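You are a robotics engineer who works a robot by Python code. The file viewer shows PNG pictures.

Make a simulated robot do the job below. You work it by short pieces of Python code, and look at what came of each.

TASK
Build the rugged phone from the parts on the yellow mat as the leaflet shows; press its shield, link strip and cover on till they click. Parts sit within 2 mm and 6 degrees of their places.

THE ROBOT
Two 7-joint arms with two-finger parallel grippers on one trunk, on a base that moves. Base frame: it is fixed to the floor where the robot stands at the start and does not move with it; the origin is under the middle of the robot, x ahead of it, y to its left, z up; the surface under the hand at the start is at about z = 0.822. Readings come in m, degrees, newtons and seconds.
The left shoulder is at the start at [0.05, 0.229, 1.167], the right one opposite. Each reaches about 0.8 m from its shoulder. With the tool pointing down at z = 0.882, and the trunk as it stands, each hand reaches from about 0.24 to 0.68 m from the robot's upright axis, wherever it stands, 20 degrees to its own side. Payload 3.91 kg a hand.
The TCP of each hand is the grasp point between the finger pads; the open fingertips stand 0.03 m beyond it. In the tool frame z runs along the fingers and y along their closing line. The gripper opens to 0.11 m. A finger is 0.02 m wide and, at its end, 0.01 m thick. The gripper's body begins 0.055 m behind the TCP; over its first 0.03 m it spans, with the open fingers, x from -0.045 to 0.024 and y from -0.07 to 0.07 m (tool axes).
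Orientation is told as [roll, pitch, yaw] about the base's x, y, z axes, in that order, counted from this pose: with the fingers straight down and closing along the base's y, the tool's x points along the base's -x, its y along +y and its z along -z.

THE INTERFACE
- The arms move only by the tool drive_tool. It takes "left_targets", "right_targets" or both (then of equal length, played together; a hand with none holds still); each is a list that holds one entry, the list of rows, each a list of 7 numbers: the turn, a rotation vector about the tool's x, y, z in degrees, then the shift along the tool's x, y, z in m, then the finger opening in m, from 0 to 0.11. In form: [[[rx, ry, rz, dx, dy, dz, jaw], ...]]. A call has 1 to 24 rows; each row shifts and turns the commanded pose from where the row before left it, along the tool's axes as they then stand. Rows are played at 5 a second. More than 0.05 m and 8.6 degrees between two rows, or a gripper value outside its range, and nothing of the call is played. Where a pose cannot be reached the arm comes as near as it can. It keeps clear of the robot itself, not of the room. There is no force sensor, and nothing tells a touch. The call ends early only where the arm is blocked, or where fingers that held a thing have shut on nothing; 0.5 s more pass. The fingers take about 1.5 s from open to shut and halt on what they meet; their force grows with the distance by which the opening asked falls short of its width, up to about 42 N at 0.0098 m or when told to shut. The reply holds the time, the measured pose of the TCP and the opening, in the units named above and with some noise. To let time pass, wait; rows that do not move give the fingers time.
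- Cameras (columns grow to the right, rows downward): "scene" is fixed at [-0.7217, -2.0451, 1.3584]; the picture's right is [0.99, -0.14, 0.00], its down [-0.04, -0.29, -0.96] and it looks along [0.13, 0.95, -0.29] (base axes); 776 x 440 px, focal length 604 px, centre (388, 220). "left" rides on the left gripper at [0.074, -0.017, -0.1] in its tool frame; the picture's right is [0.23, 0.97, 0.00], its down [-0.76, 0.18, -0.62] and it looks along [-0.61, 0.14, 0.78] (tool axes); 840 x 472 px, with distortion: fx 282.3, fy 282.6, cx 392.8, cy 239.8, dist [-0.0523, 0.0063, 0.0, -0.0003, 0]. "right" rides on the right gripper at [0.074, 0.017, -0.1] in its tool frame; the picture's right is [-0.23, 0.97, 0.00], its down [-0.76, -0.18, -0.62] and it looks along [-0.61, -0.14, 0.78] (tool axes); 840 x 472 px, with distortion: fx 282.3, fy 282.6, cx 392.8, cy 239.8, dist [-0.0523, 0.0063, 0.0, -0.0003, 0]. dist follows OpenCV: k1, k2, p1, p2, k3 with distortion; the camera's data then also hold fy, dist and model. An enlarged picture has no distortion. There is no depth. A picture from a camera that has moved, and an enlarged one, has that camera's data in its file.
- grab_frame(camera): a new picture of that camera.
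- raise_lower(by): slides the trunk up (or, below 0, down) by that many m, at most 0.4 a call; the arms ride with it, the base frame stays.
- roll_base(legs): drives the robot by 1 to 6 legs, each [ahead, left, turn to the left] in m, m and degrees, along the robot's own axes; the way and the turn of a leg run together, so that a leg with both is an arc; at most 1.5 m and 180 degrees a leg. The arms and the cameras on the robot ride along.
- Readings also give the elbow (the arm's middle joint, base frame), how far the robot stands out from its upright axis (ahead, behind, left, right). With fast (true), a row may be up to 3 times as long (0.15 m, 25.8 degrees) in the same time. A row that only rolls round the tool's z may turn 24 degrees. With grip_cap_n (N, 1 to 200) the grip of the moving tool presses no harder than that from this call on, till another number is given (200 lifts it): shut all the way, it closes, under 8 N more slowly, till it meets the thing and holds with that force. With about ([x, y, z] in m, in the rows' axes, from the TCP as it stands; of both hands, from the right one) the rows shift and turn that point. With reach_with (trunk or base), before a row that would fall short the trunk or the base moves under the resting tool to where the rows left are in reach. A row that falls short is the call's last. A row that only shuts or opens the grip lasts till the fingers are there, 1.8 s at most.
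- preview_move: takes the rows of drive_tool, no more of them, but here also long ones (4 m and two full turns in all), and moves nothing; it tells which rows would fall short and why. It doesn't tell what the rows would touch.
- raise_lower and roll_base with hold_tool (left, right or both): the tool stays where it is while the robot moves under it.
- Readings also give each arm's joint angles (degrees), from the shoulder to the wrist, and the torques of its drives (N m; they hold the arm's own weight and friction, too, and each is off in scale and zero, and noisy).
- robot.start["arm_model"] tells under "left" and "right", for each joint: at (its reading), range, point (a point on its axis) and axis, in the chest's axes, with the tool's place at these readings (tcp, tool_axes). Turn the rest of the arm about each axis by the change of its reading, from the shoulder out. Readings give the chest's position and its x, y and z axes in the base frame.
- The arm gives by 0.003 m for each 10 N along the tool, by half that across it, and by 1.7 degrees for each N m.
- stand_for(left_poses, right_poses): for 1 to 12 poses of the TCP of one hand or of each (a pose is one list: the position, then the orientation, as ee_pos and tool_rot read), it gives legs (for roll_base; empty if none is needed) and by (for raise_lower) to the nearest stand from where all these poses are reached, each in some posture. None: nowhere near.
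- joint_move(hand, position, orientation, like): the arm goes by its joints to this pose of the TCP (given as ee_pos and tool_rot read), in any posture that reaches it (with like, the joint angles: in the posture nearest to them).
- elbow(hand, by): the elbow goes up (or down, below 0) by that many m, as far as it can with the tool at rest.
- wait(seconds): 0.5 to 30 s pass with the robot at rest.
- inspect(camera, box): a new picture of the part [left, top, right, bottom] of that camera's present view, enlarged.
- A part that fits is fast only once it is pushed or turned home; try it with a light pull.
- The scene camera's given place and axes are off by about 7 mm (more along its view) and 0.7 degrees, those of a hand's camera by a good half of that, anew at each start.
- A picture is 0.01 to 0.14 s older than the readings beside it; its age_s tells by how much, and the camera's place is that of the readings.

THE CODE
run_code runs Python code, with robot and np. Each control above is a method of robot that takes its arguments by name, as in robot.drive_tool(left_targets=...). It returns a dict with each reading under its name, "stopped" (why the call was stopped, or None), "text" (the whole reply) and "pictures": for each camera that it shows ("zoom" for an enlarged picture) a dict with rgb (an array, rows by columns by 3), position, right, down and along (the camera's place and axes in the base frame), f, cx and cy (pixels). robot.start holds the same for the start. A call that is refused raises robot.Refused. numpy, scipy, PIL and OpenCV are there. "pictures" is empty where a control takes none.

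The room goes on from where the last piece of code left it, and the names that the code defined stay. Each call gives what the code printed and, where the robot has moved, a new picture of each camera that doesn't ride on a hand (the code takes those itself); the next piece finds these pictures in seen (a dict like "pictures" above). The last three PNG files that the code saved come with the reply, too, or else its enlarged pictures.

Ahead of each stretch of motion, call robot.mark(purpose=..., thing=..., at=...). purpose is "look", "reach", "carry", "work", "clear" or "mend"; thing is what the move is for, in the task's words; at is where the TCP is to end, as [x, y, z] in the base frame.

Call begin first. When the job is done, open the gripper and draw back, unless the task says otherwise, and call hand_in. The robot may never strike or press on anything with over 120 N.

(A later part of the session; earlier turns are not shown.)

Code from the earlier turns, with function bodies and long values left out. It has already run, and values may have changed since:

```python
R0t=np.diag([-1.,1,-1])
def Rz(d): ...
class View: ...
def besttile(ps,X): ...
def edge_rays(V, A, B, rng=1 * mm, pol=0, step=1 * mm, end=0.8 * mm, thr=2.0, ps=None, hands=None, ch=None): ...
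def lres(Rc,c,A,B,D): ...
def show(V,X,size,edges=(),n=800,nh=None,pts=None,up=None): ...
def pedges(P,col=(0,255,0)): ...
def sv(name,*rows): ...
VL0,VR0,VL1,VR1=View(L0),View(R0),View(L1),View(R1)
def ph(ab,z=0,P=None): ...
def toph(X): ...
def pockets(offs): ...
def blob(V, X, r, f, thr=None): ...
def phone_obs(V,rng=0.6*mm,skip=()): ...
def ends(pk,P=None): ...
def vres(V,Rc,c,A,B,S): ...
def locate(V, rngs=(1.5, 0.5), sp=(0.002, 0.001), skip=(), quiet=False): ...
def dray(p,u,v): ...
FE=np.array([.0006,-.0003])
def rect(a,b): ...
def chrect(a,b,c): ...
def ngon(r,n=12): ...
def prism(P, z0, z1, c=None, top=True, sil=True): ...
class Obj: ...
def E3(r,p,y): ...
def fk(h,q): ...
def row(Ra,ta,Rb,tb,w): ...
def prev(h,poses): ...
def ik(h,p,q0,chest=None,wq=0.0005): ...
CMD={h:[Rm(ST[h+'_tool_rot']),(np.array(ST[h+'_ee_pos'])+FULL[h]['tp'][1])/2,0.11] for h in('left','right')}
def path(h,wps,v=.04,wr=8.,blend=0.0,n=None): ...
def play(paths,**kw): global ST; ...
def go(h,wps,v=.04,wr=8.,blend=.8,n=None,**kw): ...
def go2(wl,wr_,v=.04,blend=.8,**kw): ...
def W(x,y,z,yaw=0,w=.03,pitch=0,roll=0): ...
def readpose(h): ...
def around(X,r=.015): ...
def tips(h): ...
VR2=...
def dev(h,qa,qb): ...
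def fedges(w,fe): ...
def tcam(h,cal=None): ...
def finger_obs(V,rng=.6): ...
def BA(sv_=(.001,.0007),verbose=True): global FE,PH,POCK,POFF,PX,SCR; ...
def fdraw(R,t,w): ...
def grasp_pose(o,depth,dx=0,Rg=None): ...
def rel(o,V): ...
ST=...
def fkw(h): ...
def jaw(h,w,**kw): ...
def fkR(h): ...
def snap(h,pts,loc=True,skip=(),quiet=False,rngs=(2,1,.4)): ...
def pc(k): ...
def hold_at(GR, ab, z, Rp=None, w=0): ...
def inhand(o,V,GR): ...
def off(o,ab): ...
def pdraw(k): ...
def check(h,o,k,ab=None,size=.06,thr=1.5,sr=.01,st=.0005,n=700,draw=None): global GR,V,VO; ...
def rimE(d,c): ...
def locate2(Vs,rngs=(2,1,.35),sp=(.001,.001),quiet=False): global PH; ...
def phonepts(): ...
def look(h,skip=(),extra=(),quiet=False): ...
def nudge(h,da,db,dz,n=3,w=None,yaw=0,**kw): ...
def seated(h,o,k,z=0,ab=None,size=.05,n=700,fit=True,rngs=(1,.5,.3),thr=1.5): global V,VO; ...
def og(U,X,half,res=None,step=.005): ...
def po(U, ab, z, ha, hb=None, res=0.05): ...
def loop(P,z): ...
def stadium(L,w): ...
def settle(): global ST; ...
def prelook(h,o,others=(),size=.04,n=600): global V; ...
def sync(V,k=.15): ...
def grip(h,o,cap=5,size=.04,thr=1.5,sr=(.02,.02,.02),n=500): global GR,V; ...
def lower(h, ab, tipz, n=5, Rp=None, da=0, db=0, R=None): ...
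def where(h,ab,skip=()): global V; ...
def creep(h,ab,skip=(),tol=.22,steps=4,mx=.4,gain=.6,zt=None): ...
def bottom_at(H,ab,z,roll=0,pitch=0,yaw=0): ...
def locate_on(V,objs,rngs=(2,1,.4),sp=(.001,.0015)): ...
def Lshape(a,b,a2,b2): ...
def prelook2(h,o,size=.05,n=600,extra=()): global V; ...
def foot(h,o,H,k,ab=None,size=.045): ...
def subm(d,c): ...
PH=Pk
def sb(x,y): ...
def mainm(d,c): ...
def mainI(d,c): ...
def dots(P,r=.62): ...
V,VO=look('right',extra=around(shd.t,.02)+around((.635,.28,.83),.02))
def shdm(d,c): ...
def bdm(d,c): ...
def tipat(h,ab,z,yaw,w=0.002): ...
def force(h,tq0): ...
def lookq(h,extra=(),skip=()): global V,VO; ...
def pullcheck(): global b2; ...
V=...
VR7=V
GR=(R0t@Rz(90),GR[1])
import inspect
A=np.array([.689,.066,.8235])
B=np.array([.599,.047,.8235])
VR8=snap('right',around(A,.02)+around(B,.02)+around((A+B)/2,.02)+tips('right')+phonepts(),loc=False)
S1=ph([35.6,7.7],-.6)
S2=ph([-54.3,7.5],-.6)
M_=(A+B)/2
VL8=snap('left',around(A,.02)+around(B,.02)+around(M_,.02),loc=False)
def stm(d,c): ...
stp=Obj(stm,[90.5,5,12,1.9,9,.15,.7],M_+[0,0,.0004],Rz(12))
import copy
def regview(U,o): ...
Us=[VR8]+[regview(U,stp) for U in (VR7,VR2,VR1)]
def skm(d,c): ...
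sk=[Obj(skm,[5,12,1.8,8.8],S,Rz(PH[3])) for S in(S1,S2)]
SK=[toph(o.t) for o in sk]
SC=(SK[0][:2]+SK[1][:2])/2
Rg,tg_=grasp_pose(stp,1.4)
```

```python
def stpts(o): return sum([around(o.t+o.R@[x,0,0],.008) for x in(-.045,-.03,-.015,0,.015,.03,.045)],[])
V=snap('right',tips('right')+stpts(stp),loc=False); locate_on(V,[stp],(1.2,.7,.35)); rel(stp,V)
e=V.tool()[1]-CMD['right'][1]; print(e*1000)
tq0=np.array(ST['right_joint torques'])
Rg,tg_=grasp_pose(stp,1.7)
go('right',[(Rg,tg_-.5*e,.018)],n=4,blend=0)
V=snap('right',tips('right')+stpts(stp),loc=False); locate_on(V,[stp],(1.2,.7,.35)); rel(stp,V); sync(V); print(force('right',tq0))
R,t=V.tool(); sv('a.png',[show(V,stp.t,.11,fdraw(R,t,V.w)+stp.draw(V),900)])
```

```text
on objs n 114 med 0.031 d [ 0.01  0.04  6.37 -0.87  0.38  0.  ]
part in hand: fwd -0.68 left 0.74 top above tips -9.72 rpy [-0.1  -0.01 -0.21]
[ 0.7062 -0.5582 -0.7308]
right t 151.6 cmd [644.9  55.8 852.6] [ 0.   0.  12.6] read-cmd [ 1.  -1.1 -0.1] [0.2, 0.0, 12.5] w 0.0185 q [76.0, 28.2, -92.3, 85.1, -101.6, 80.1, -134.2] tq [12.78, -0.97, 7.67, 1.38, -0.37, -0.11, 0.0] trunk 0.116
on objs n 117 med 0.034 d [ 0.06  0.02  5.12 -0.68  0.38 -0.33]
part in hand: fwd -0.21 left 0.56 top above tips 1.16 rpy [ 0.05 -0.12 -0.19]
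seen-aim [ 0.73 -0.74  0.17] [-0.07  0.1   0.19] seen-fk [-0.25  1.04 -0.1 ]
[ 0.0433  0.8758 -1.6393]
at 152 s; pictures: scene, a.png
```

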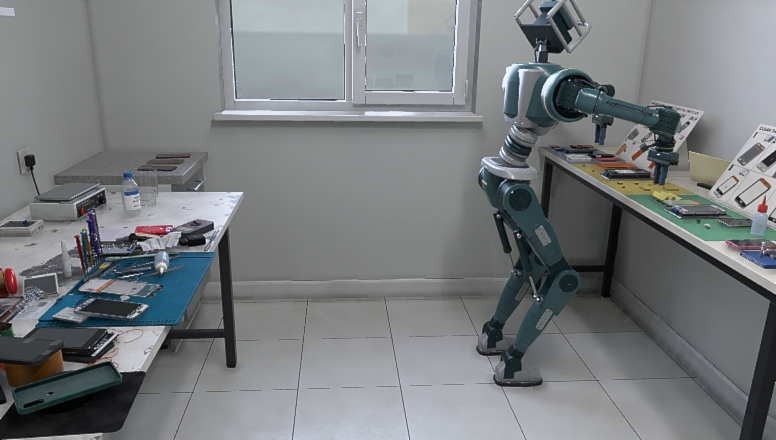

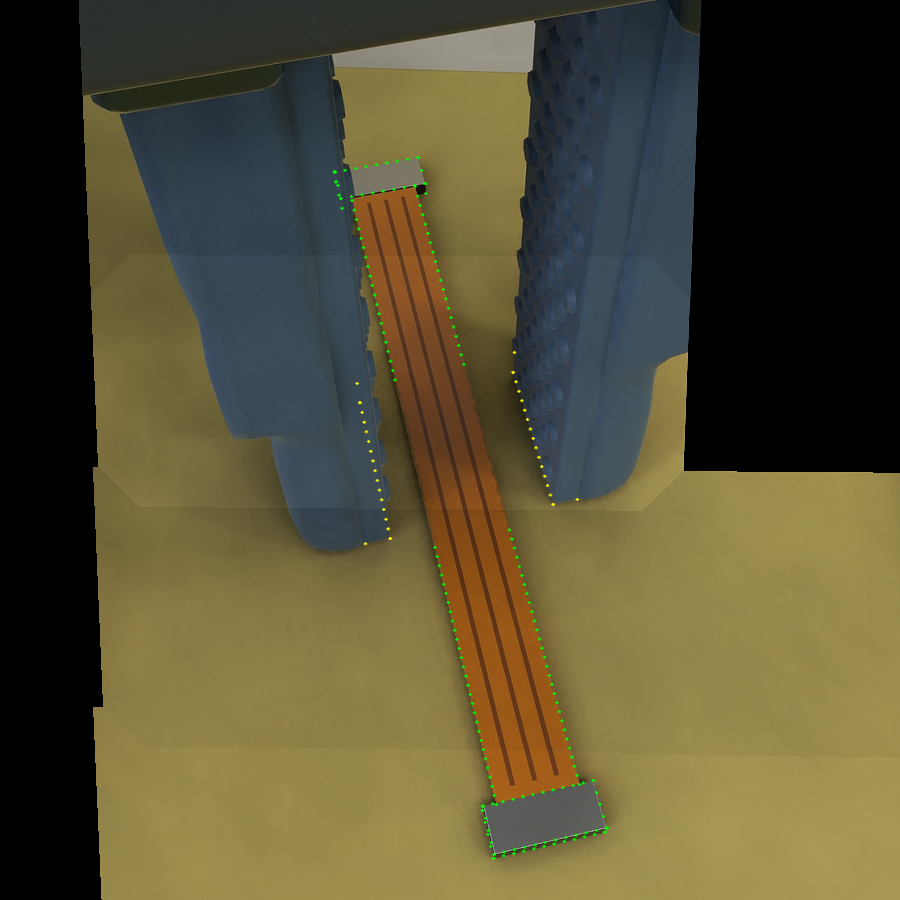

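```python
grip('right',stp,cap=4,size=.11,n=900)
```

```text
right t 152.6 cmd [645.   55.7 852.6] [ 0.   0.  12.6] read-cmd [ 0.8 -0.9 -0.1] [0.2, 0.0, 12.5] w 0.0087 q [76.0, 28.2, -92.3, 85.2, -101.7, 80.1, -134.1] tq [14.0, -0.75, 7.97, 1.43, -0.27, 0.04, 0.01] trunk 0.116
t [645.7   54.9  823.93] rpy [-0.75  0.05 13.  ] dims [90.    5.   12.    2.    9.    0.25  0.55] n 98 med 0.032 sd [0.89 0.55 0.07] [0.08 0.03 0.1 ]
part in hand: fwd 0.10 left -0.15 top above tips 1.20 rpy [-0.74 -0.1   0.19]
at 153 s; pictures: scene, b.png
```

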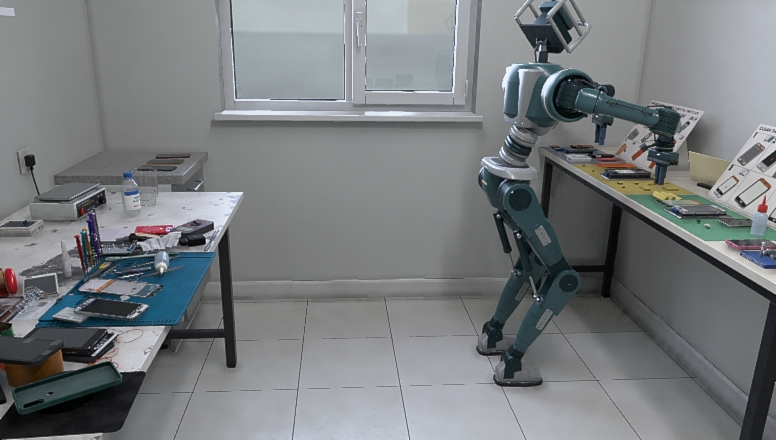

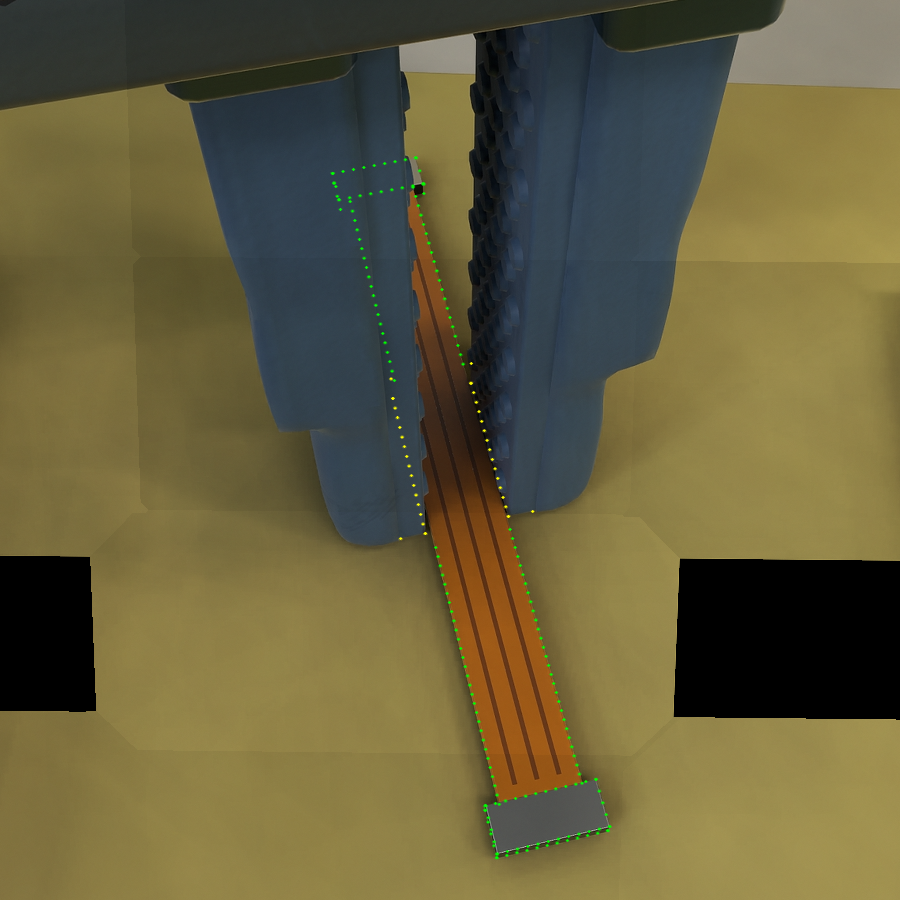

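```python
GR=(R0t@Rz(.15),GR[1])
R1,t1,_=hold_at(GR,SC,5.2); R,t,_=CMD['right']
robot.mark(purpose='carry',thing='link strip',at=list(map(float,hold_at(GR,SC,1.3)[1])))
go('right',[(R,t+[0,0,.012],0,.015),(R,np.r_[t[:2]+[-.005,.01],t1[2]+.022],0,.03),(R1,t1+[0,0,.022],0,.035),(R1,t1,0,.015)],blend=.6)
def skdraw(): return sum([o.draw(V,(255,80,80)) for o in sk],[])
def stcheck(held=True):
    global V,VO,GR
    V,VO=look('right',['bat','main','sub'],around(S1,.015)+around(S2,.015))
    if held: inhand(stp,V,GR)
    stp.fit([V,VO],(1,.6,.3),sr=(.01,)*3,st=(.0007,)*3,thr=1.5); sync(V)
    if held: GR=rel(stp,V)
    off(stp,SC)
    for s,K,o in zip((1,-1),SK,sk): o.t=ph(K[:2],K[2]); print(' plug bottom vs socket',np.round(toph(stp.t+stp.R@[s*.045,0,-.002])-K,2))
    R,t=V.tool(); print('real tips over deck %.2f'%toph(t+R[:,2]*.0306)[2])
    sv('a.png',[show(V,stp.t,.11,fdraw(R,t,V.w)+stp.draw(V),600),show(VO,stp.t,.11,stp.draw(VO),1200,600)],[show(V,S2,.025,stp.draw(V)+skdraw(),600),show(VO,S1,.025,stp.draw(VO)+skdraw(),600),show(VO,S2,.025,stp.draw(VO)+skdraw(),600)])
stcheck()
```

```text
right t 154.9 cmd [571.1 183.5 880.9] [ 0.   0.  -3.6] read-cmd [-1.7  1.1  0.8] [0.0, 0.2, -3.8] w 0.0087 q [77.0, 12.8, -91.9, 91.8, -102.8, 85.8, -96.5] tq [12.76, -1.06, 8.0, 1.76, -0.32, -0.04, 0.02] trunk 0.116
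frame shift [-0.31 -0.29  0.    0.04] med 0.019 ('right', 86, 1, [-0.1, -0.2, 2.5, -0.6, -0.0, -0.2]) ('left', 84, 2, [-0.3, -0.4, -2.0, 0.0, -0.0, 0.0])
t [570.17 183.88 852.98] rpy [ 0.17  0.36 -3.45] dims [90.    5.   12.    2.    9.    0.25  0.55] n 241 med 0.042 sd [0.21 0.04 0.03] [0.02 0.02 0.03]
seen-aim [-0.86  0.41 -0.06] [-0.12  0.17 -0.01] seen-fk [-0.14  0.71  0.24]
part in hand: fwd -0.04 left 0.01 top above tips 2.16 rpy [0.3  0.19 0.19]
part vs place: da -1.12 db 0.45  z 6.09 rpy [0.17 0.36 0.03]
 plug bottom vs socket [-1.32  0.42  4.61]
 plug bottom vs socket [-0.95  0.49  5.08]
real tips over deck 3.34
at 155 s; pictures: scene, a.png
```

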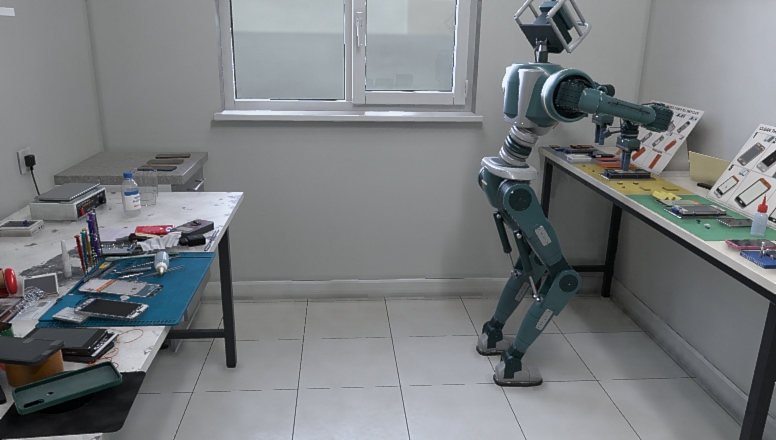

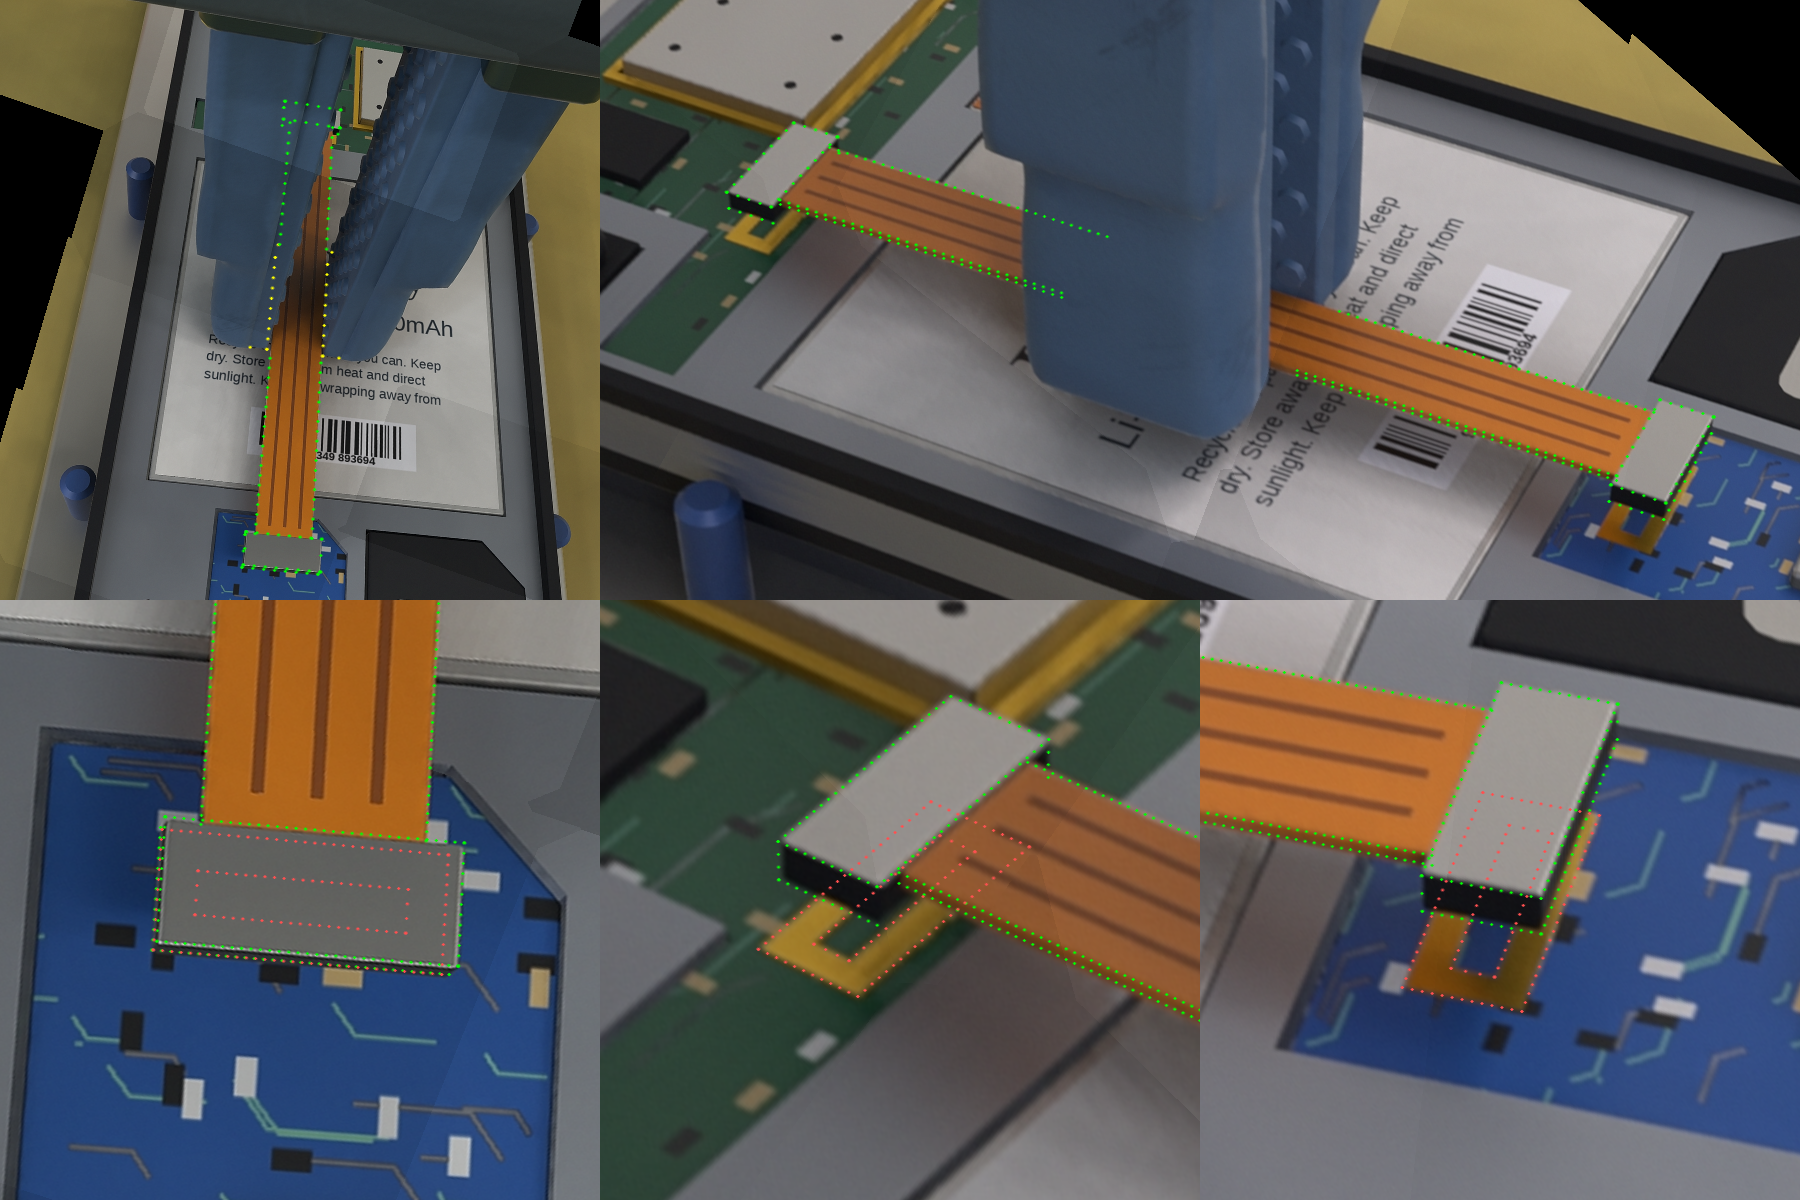

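```python
nudge('right',.95,-.4,-3.5,n=3)
stcheck()
```

```text
right t 155.7 cmd [571.9 183.1 877.4] [-0.   0.  -3.6] read-cmd [-1.3  0.4 -1. ] [-0.1, 0.1, -3.6] w 0.0087 q [76.7, 12.8, -92.1, 91.5, -103.0, 85.4, -96.8] tq [13.65, -0.77, 7.79, 1.84, -0.21, 0.15, -0.02] trunk 0.116
frame shift [-0.33 -0.28  0.    0.05] med 0.019 ('right', 89, 1, [-0.1, 0.2, 2.0, 0.1, -0.5, -0.2]) ('left', 81, 2, [-0.3, -0.3, -2.1, 0.0, -0.0, -0.0])
t [571.13 183.08 849.19] rpy [ 0.17  0.36 -3.39] dims [90.    5.   12.    2.    9.    0.25  0.55] n 212 med 0.034 sd [0.22 0.04 0.03] [0.02 0.02 0.03]
seen-aim [-0.63 -0.04 -0.35] [-0.07  0.12  0.05] seen-fk [ 0.4  -0.02 -0.18]
part in hand: fwd -0.11 left 0.03 top above tips 2.17 rpy [0.26 0.22 0.18]
part vs place: da -0.09 db -0.30  z 2.30 rpy [0.17 0.36 0.07]
 plug bottom vs socket [-0.28 -0.29  0.83]
 plug bottom vs socket [ 0.08 -0.29  1.29]
real tips over deck -0.46
at 156 s; pictures: scene, a.png
```

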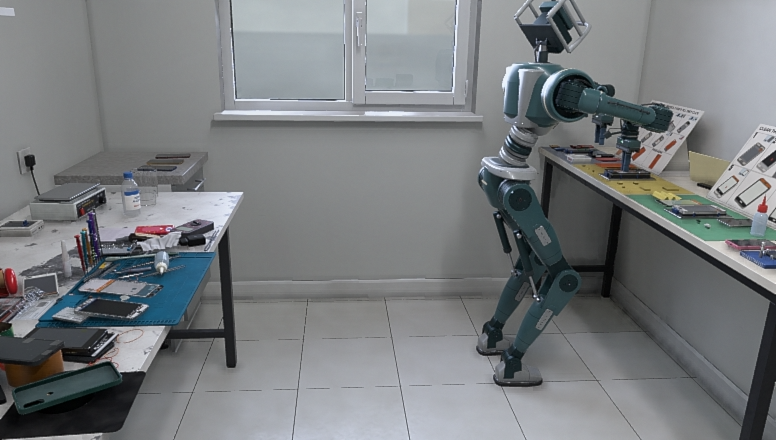

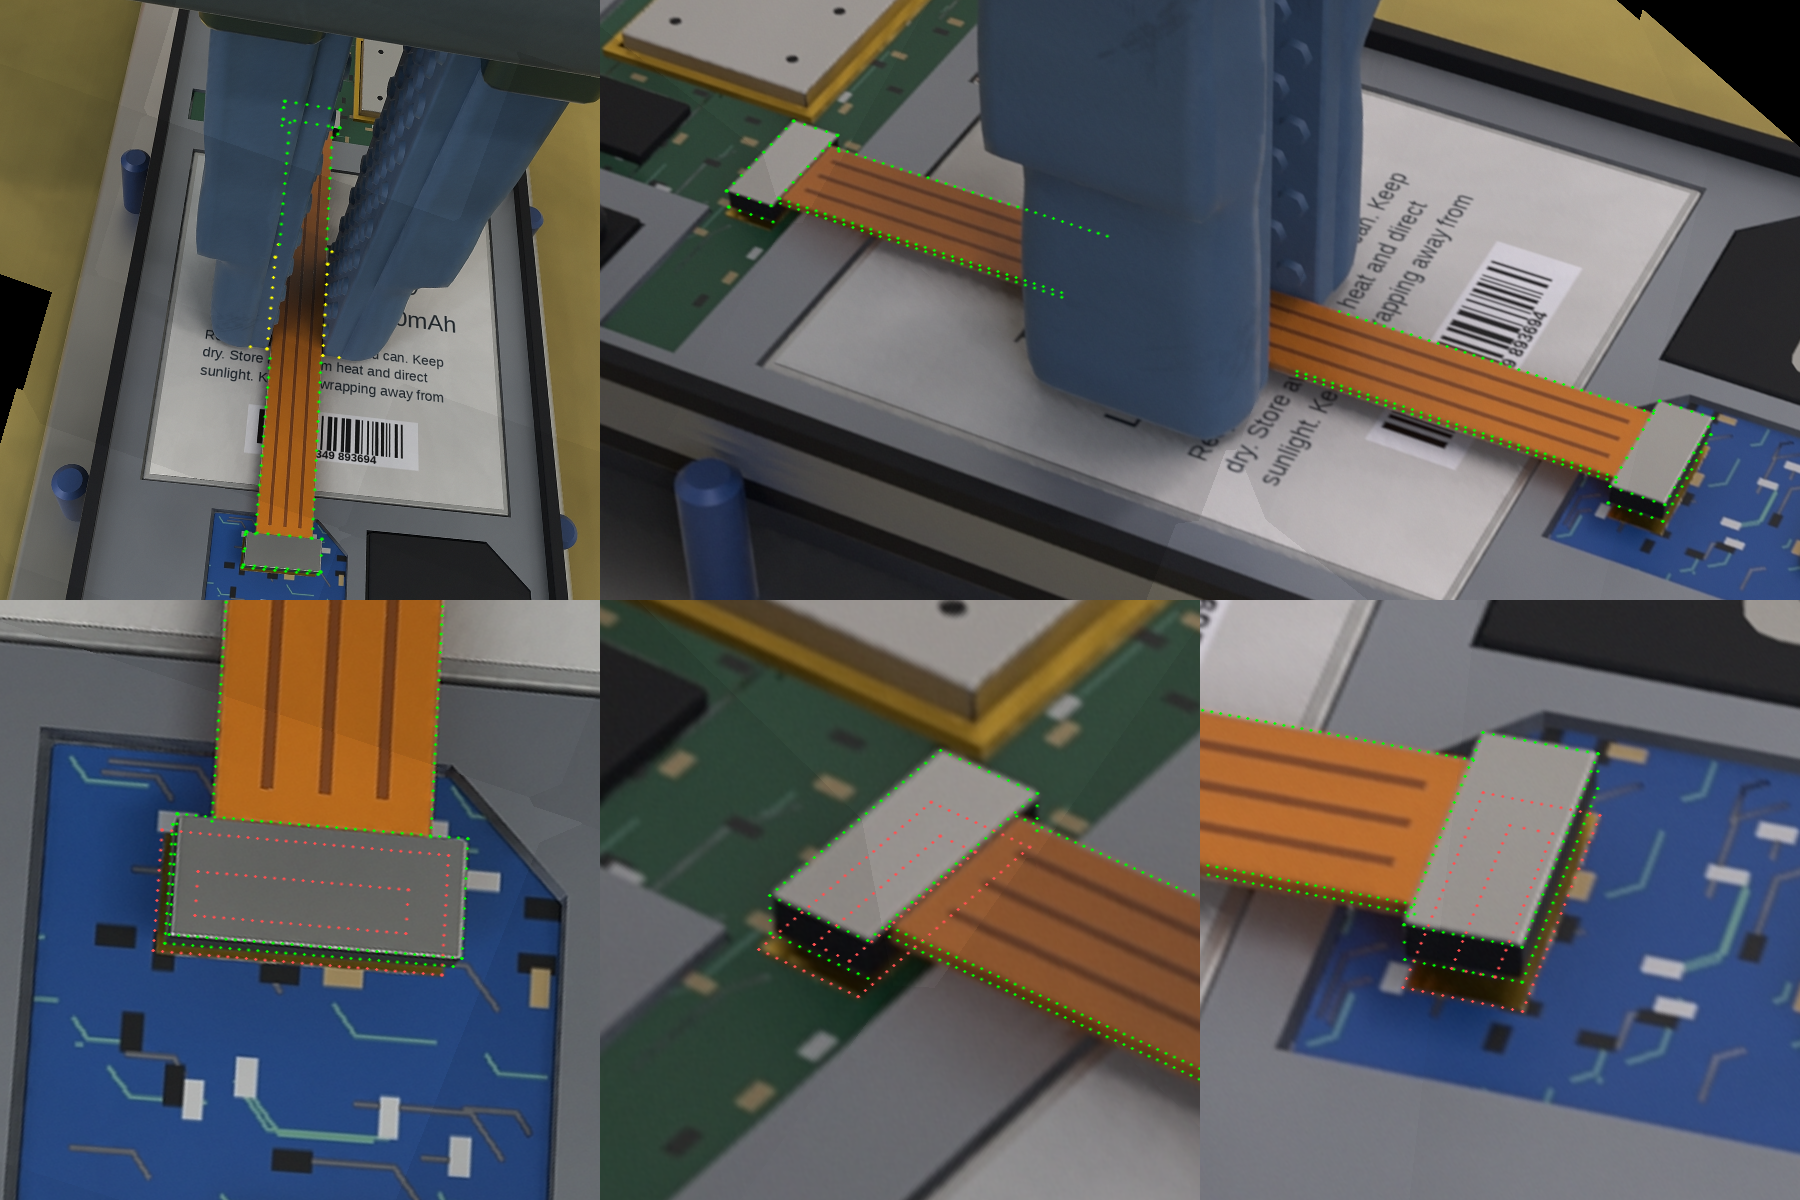

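```python
R,t,_=CMD['right']
robot.mark(purpose='clear',thing='link strip',at=list(map(float,t+[0,0,.012])))
jaw('right',.015)
P1=tipat('right',[30,9],6,0)
robot.mark(purpose='reach',thing='link strip',at=list(map(float,P1[1])))
go('right',[(R,t+[0,0,.012],.015,.01),(P1[0],P1[1]+[0,0,.005],.002,.02),P1+(.01,)],blend=.4)
stcheck(False)
```

```text
right t 156.3 cmd [571.8 183.1 877.3] [-0.   0.  -3.6] read-cmd [-1.2  0.3 -0.8] [-0.1, 0.1, -3.6] w 0.0148 q [76.7, 12.9, -92.1, 91.5, -103.0, 85.4, -96.9] tq [12.62, -1.39, 7.93, 1.09, -0.24, 0.08, 0.03] trunk 0.116
right t 157.8 cmd [610.5 182.6 883.5] [ 0.   0.  -3.5] read-cmd [ 0.7 -1.7 -3. ] [-0.1, 0.3, -3.5] w 0.0 q [77.8, 10.9, -91.1, 82.3, -101.2, 85.2, -104.3] tq [13.27, -0.8, 7.95, 1.18, -0.38, -0.01, -0.03] trunk 0.116
frame shift [-0.34 -0.3   0.    0.04] med 0.022 ('right', 112, 1, [-0.3, -0.5, 1.8, -0.3, 0.1, 0.1]) ('left', 102, 2, [-0.3, -0.3, -2.1, 0.0, -0.0, 0.0])
t [571.2  183.16 849.22] rpy [-0.08  0.08 -3.42] dims [90.    5.   12.    2.    9.    0.25  0.55] n 162 med 0.036 sd [0.23 0.07 0.04] [0.02 0.02 0.03]
seen-aim [ 0.07 -1.17 -1.45] [-0.14  0.31 -0.01] seen-fk [0.11 0.32 0.07]
part vs place: da -0.02 db -0.19  z 2.34 rpy [-0.08  0.08  0.05]
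 plug bottom vs socket [-0.21 -0.21  1.08]
 plug bottom vs socket [ 0.16 -0.17  1.1 ]
real tips over deck 4.55
at 158 s; pictures: scene, a.png
```

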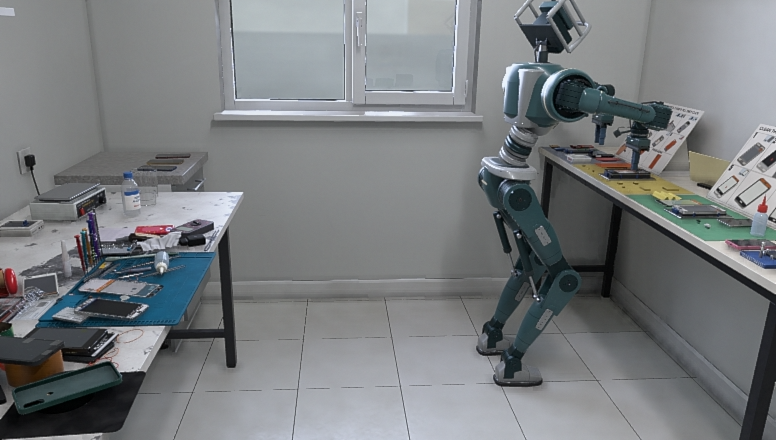

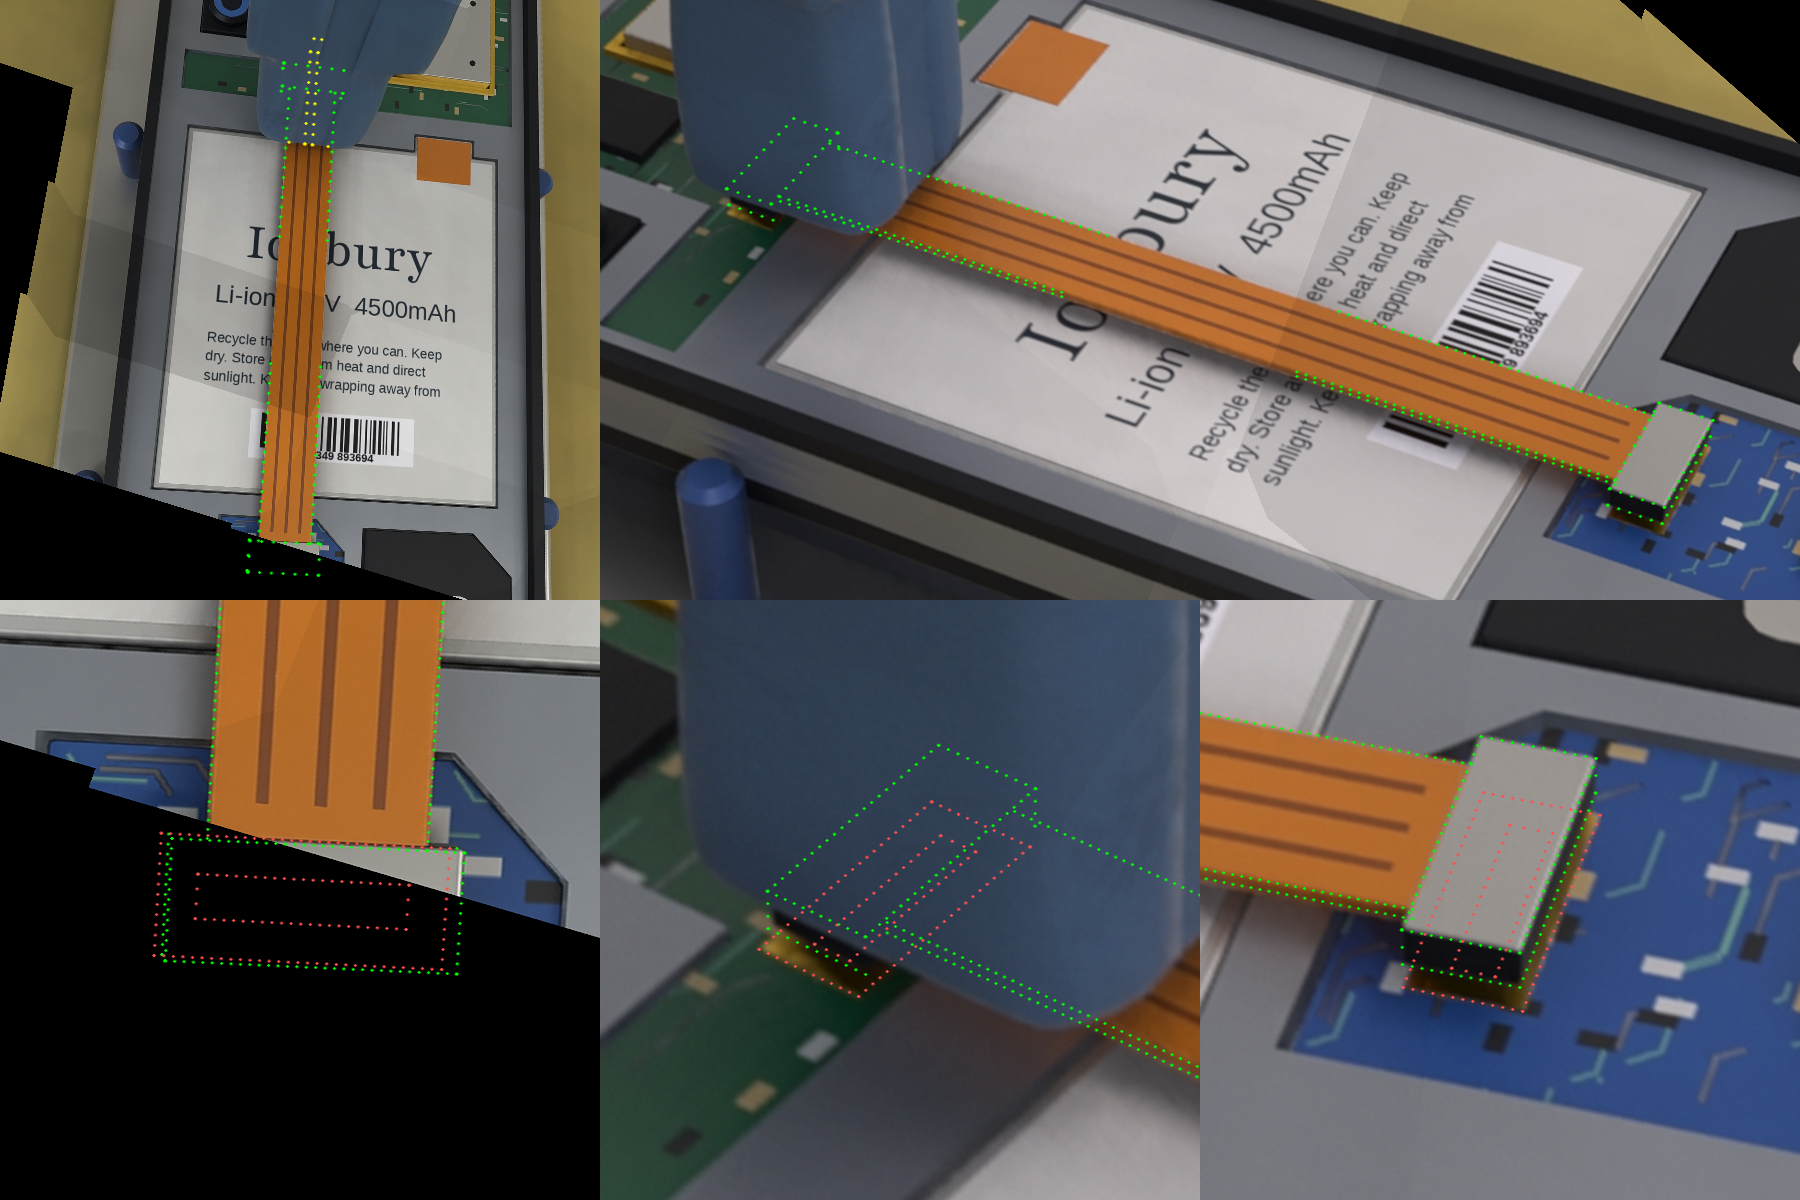

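```python
tq0=np.array(ST['right_joint torques'])
P=tipat('right',[31,9],-7.5,0)
robot.mark(purpose='work',thing='link strip',at=list(map(float,tipat('right',[31,9],1.2,0)[1])))
go('right',[P],n=6,blend=0); print('F',force('right',tq0))
stcheck(False)
```

```text
right t 159.1 cmd [611.5 182.5 870. ] [ 0.   0.  -3.5] read-cmd [-0.9 -0.3  7.3] [-0.2, 0.0, -3.7] w 0.0 q [77.4, 10.4, -91.4, 81.5, -101.6, 84.8, -104.5] tq [7.98, -0.58, 3.96, -0.72, -0.85, -1.11, -0.09] trunk 0.116
F [  4.7205   3.5571 -16.8194]
frame shift [-0.32 -0.22  0.    0.05] med 0.019 ('right', 87, 1, [-0.2, -1.1, 1.6, -0.4, -0.0, 0.1]) ('left', 104, 2, [0.5, 0.3, -0.5, 0.0, -0.0, 0.0])
t [571.28 183.57 849.87] rpy [ 0.32 -1.12 -3.2 ] dims [90.    5.   12.    2.    9.    0.25  0.55] n 141 med 0.052 sd [0.33 0.1  0.05] [0.03 0.03 0.06]
seen-aim [-0.53  0.43  8.34] [-0.16  0.15 -0.09] seen-fk [-0.4   0.11  1.21]
part vs place: da 0.02 db 0.13  z 2.99 rpy [ 0.32 -1.12  0.27]
 plug bottom vs socket [-0.14  0.3   2.67]
 plug bottom vs socket [ 0.25 -0.01  0.81]
real tips over deck 0.84
at 159 s; pictures: scene, a.png
```

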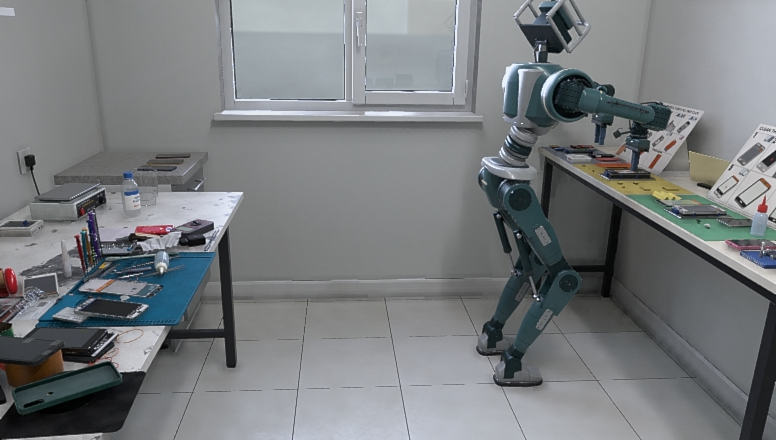

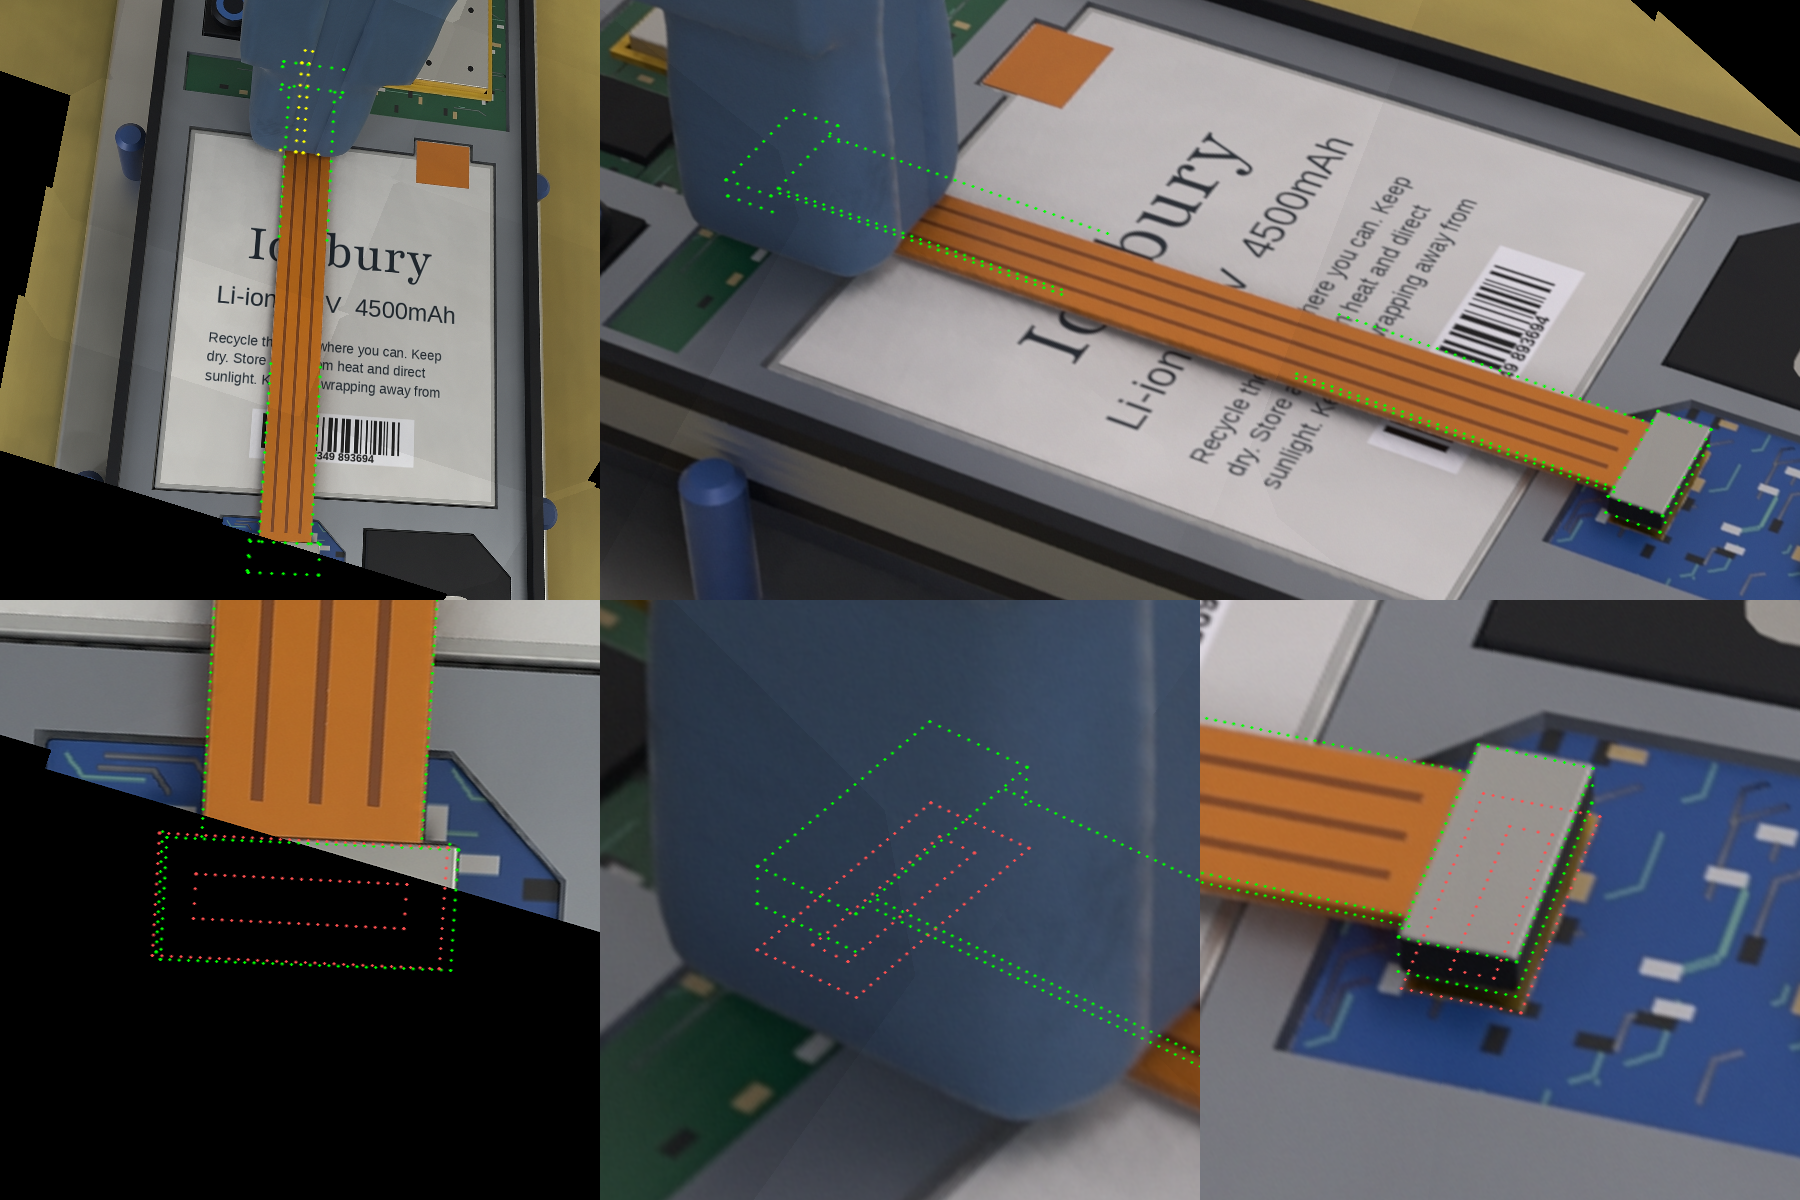

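```python
def strefit(z,p):
    stp.t=ph(SC,z); stp.R=Rz(PH[3])@E3(0,p,0)
    stp.fit([V,VO],(.5,.3,.2),sr=(.01,)*3,st=(.0007,)*3,thr=1.5)
    for s,K,o in zip((1,-1),SK,sk): print(' plug bottom vs socket',np.round(toph(stp.t+stp.R@[s*.045,0,-.002])-K,2))
    sv('a.png',[show(VO,stp.t,.11,stp.draw(VO),1800,800)],[show(V,S2,.025,stp.draw(V)+skdraw(),600),show(VO,S1,.025,stp.draw(VO)+skdraw(),600),show(VO,S2,.025,stp.draw(VO)+skdraw(),600)])
strefit(1.5,.7)
```

```text
t [571.28 183.41 848.35] rpy [ 0.14  0.78 -3.36] dims [90.    5.   12.    2.    9.    0.25  0.55] n 154 med 0.029 sd [0.25 0.08 0.05] [0.03 0.02 0.04]
 plug bottom vs socket [-0.18  0.02 -0.34]
 plug bottom vs socket [ 0.19 -0.05  0.79]
at 159 s; pictures: a.png
```

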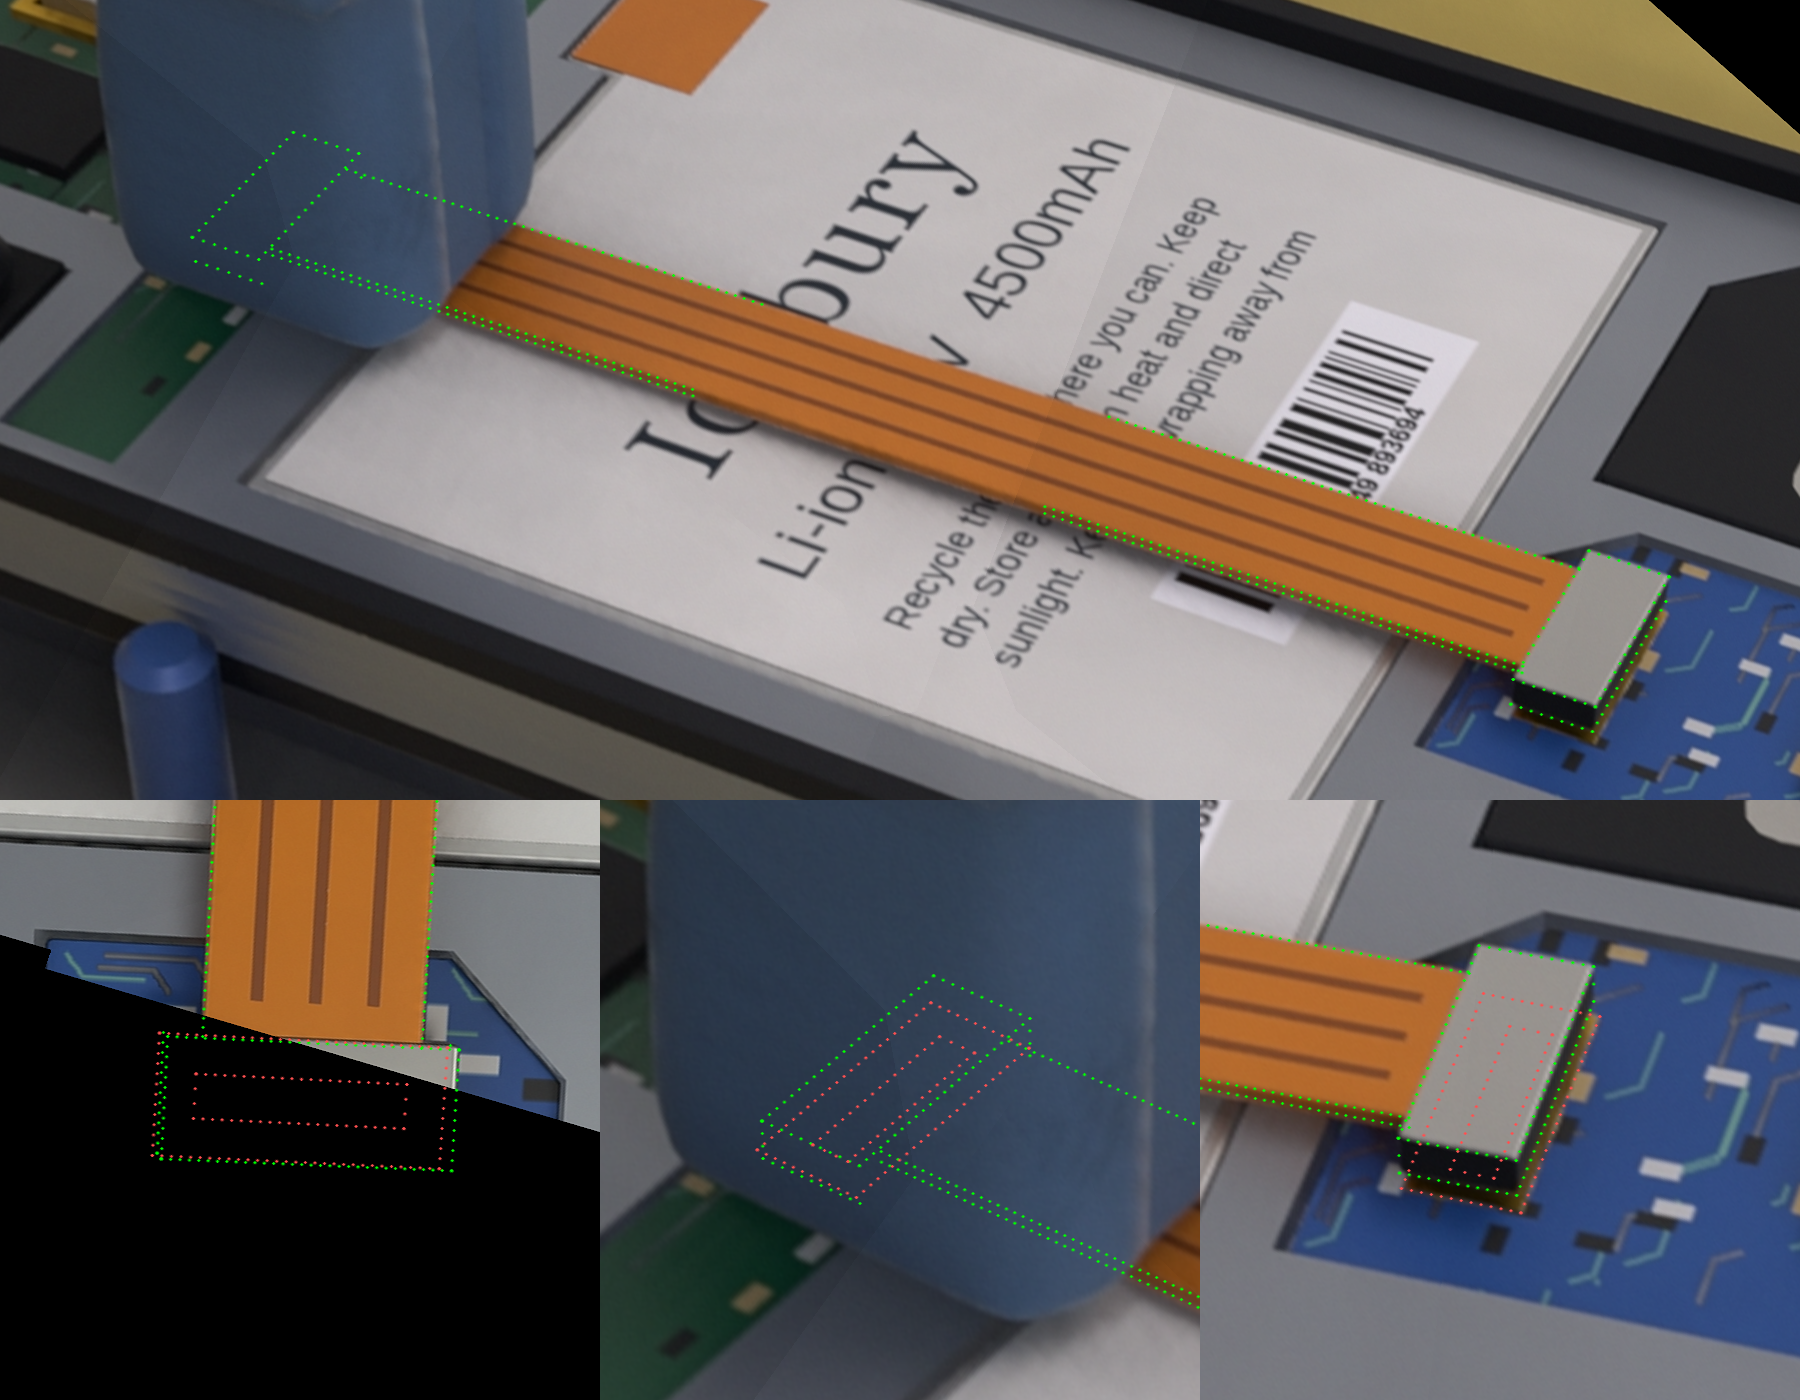

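```python
P2=tipat('right',[-51,7.4],6,0)
robot.mark(purpose='reach',thing='link strip',at=list(map(float,P2[1])))
go('right',[tipat('right',[31,9],3,0)+(.006,),tipat('right',[31,9],12,0)+(.01,),tipat('right',[-51,7.4],12,0)+(.03,),P2+(.01,)],blend=.4)
stp.t=ph(SC,1.6); stp.R=Rz(PH[3])@E3(0,.4,0)
stcheck(False)
```

```text
right t 161.1 cmd [529.5 185.9 883.5] [ 0.   0.  -3.5] read-cmd [ 0.9  0.6 -0.1] [0.0, -0.1, -3.5] w 0.0 q [76.8, 13.6, -92.9, 100.2, -103.8, 86.4, -88.9] tq [11.83, -1.02, 7.9, 1.99, -0.3, -0.02, 0.09] trunk 0.116
frame shift [ 0.08 -0.09  0.    0.06] med 0.015 ('right', 58, 2, [-0.1, 0.4, 1.8, -0.2, 0.4, -0.1]) ('left', 67, 2, [-0.3, 0.7, -1.1, -0.0, -0.0, -0.0])
t [571.59 183.72 847.98] rpy [ 0.31 -0.12 -3.31] dims [90.    5.   12.    2.    9.    0.25  0.55] n 110 med 0.035 sd [0.26 0.3  0.29] [0.31 0.44 0.42]
seen-aim [ 0.75  1.51 -0.6 ] [-0.02 -0.04 -0.04] seen-fk [-0.23  0.72 -0.15]
part vs place: da -0.07 db 0.16  z 1.10 rpy [ 0.31 -0.12  0.14]
 plug bottom vs socket [-0.25  0.23 -0.  ]
 plug bottom vs socket [ 0.12  0.11 -0.29]
real tips over deck 5.40
at 161 s; pictures: scene, a.png
```

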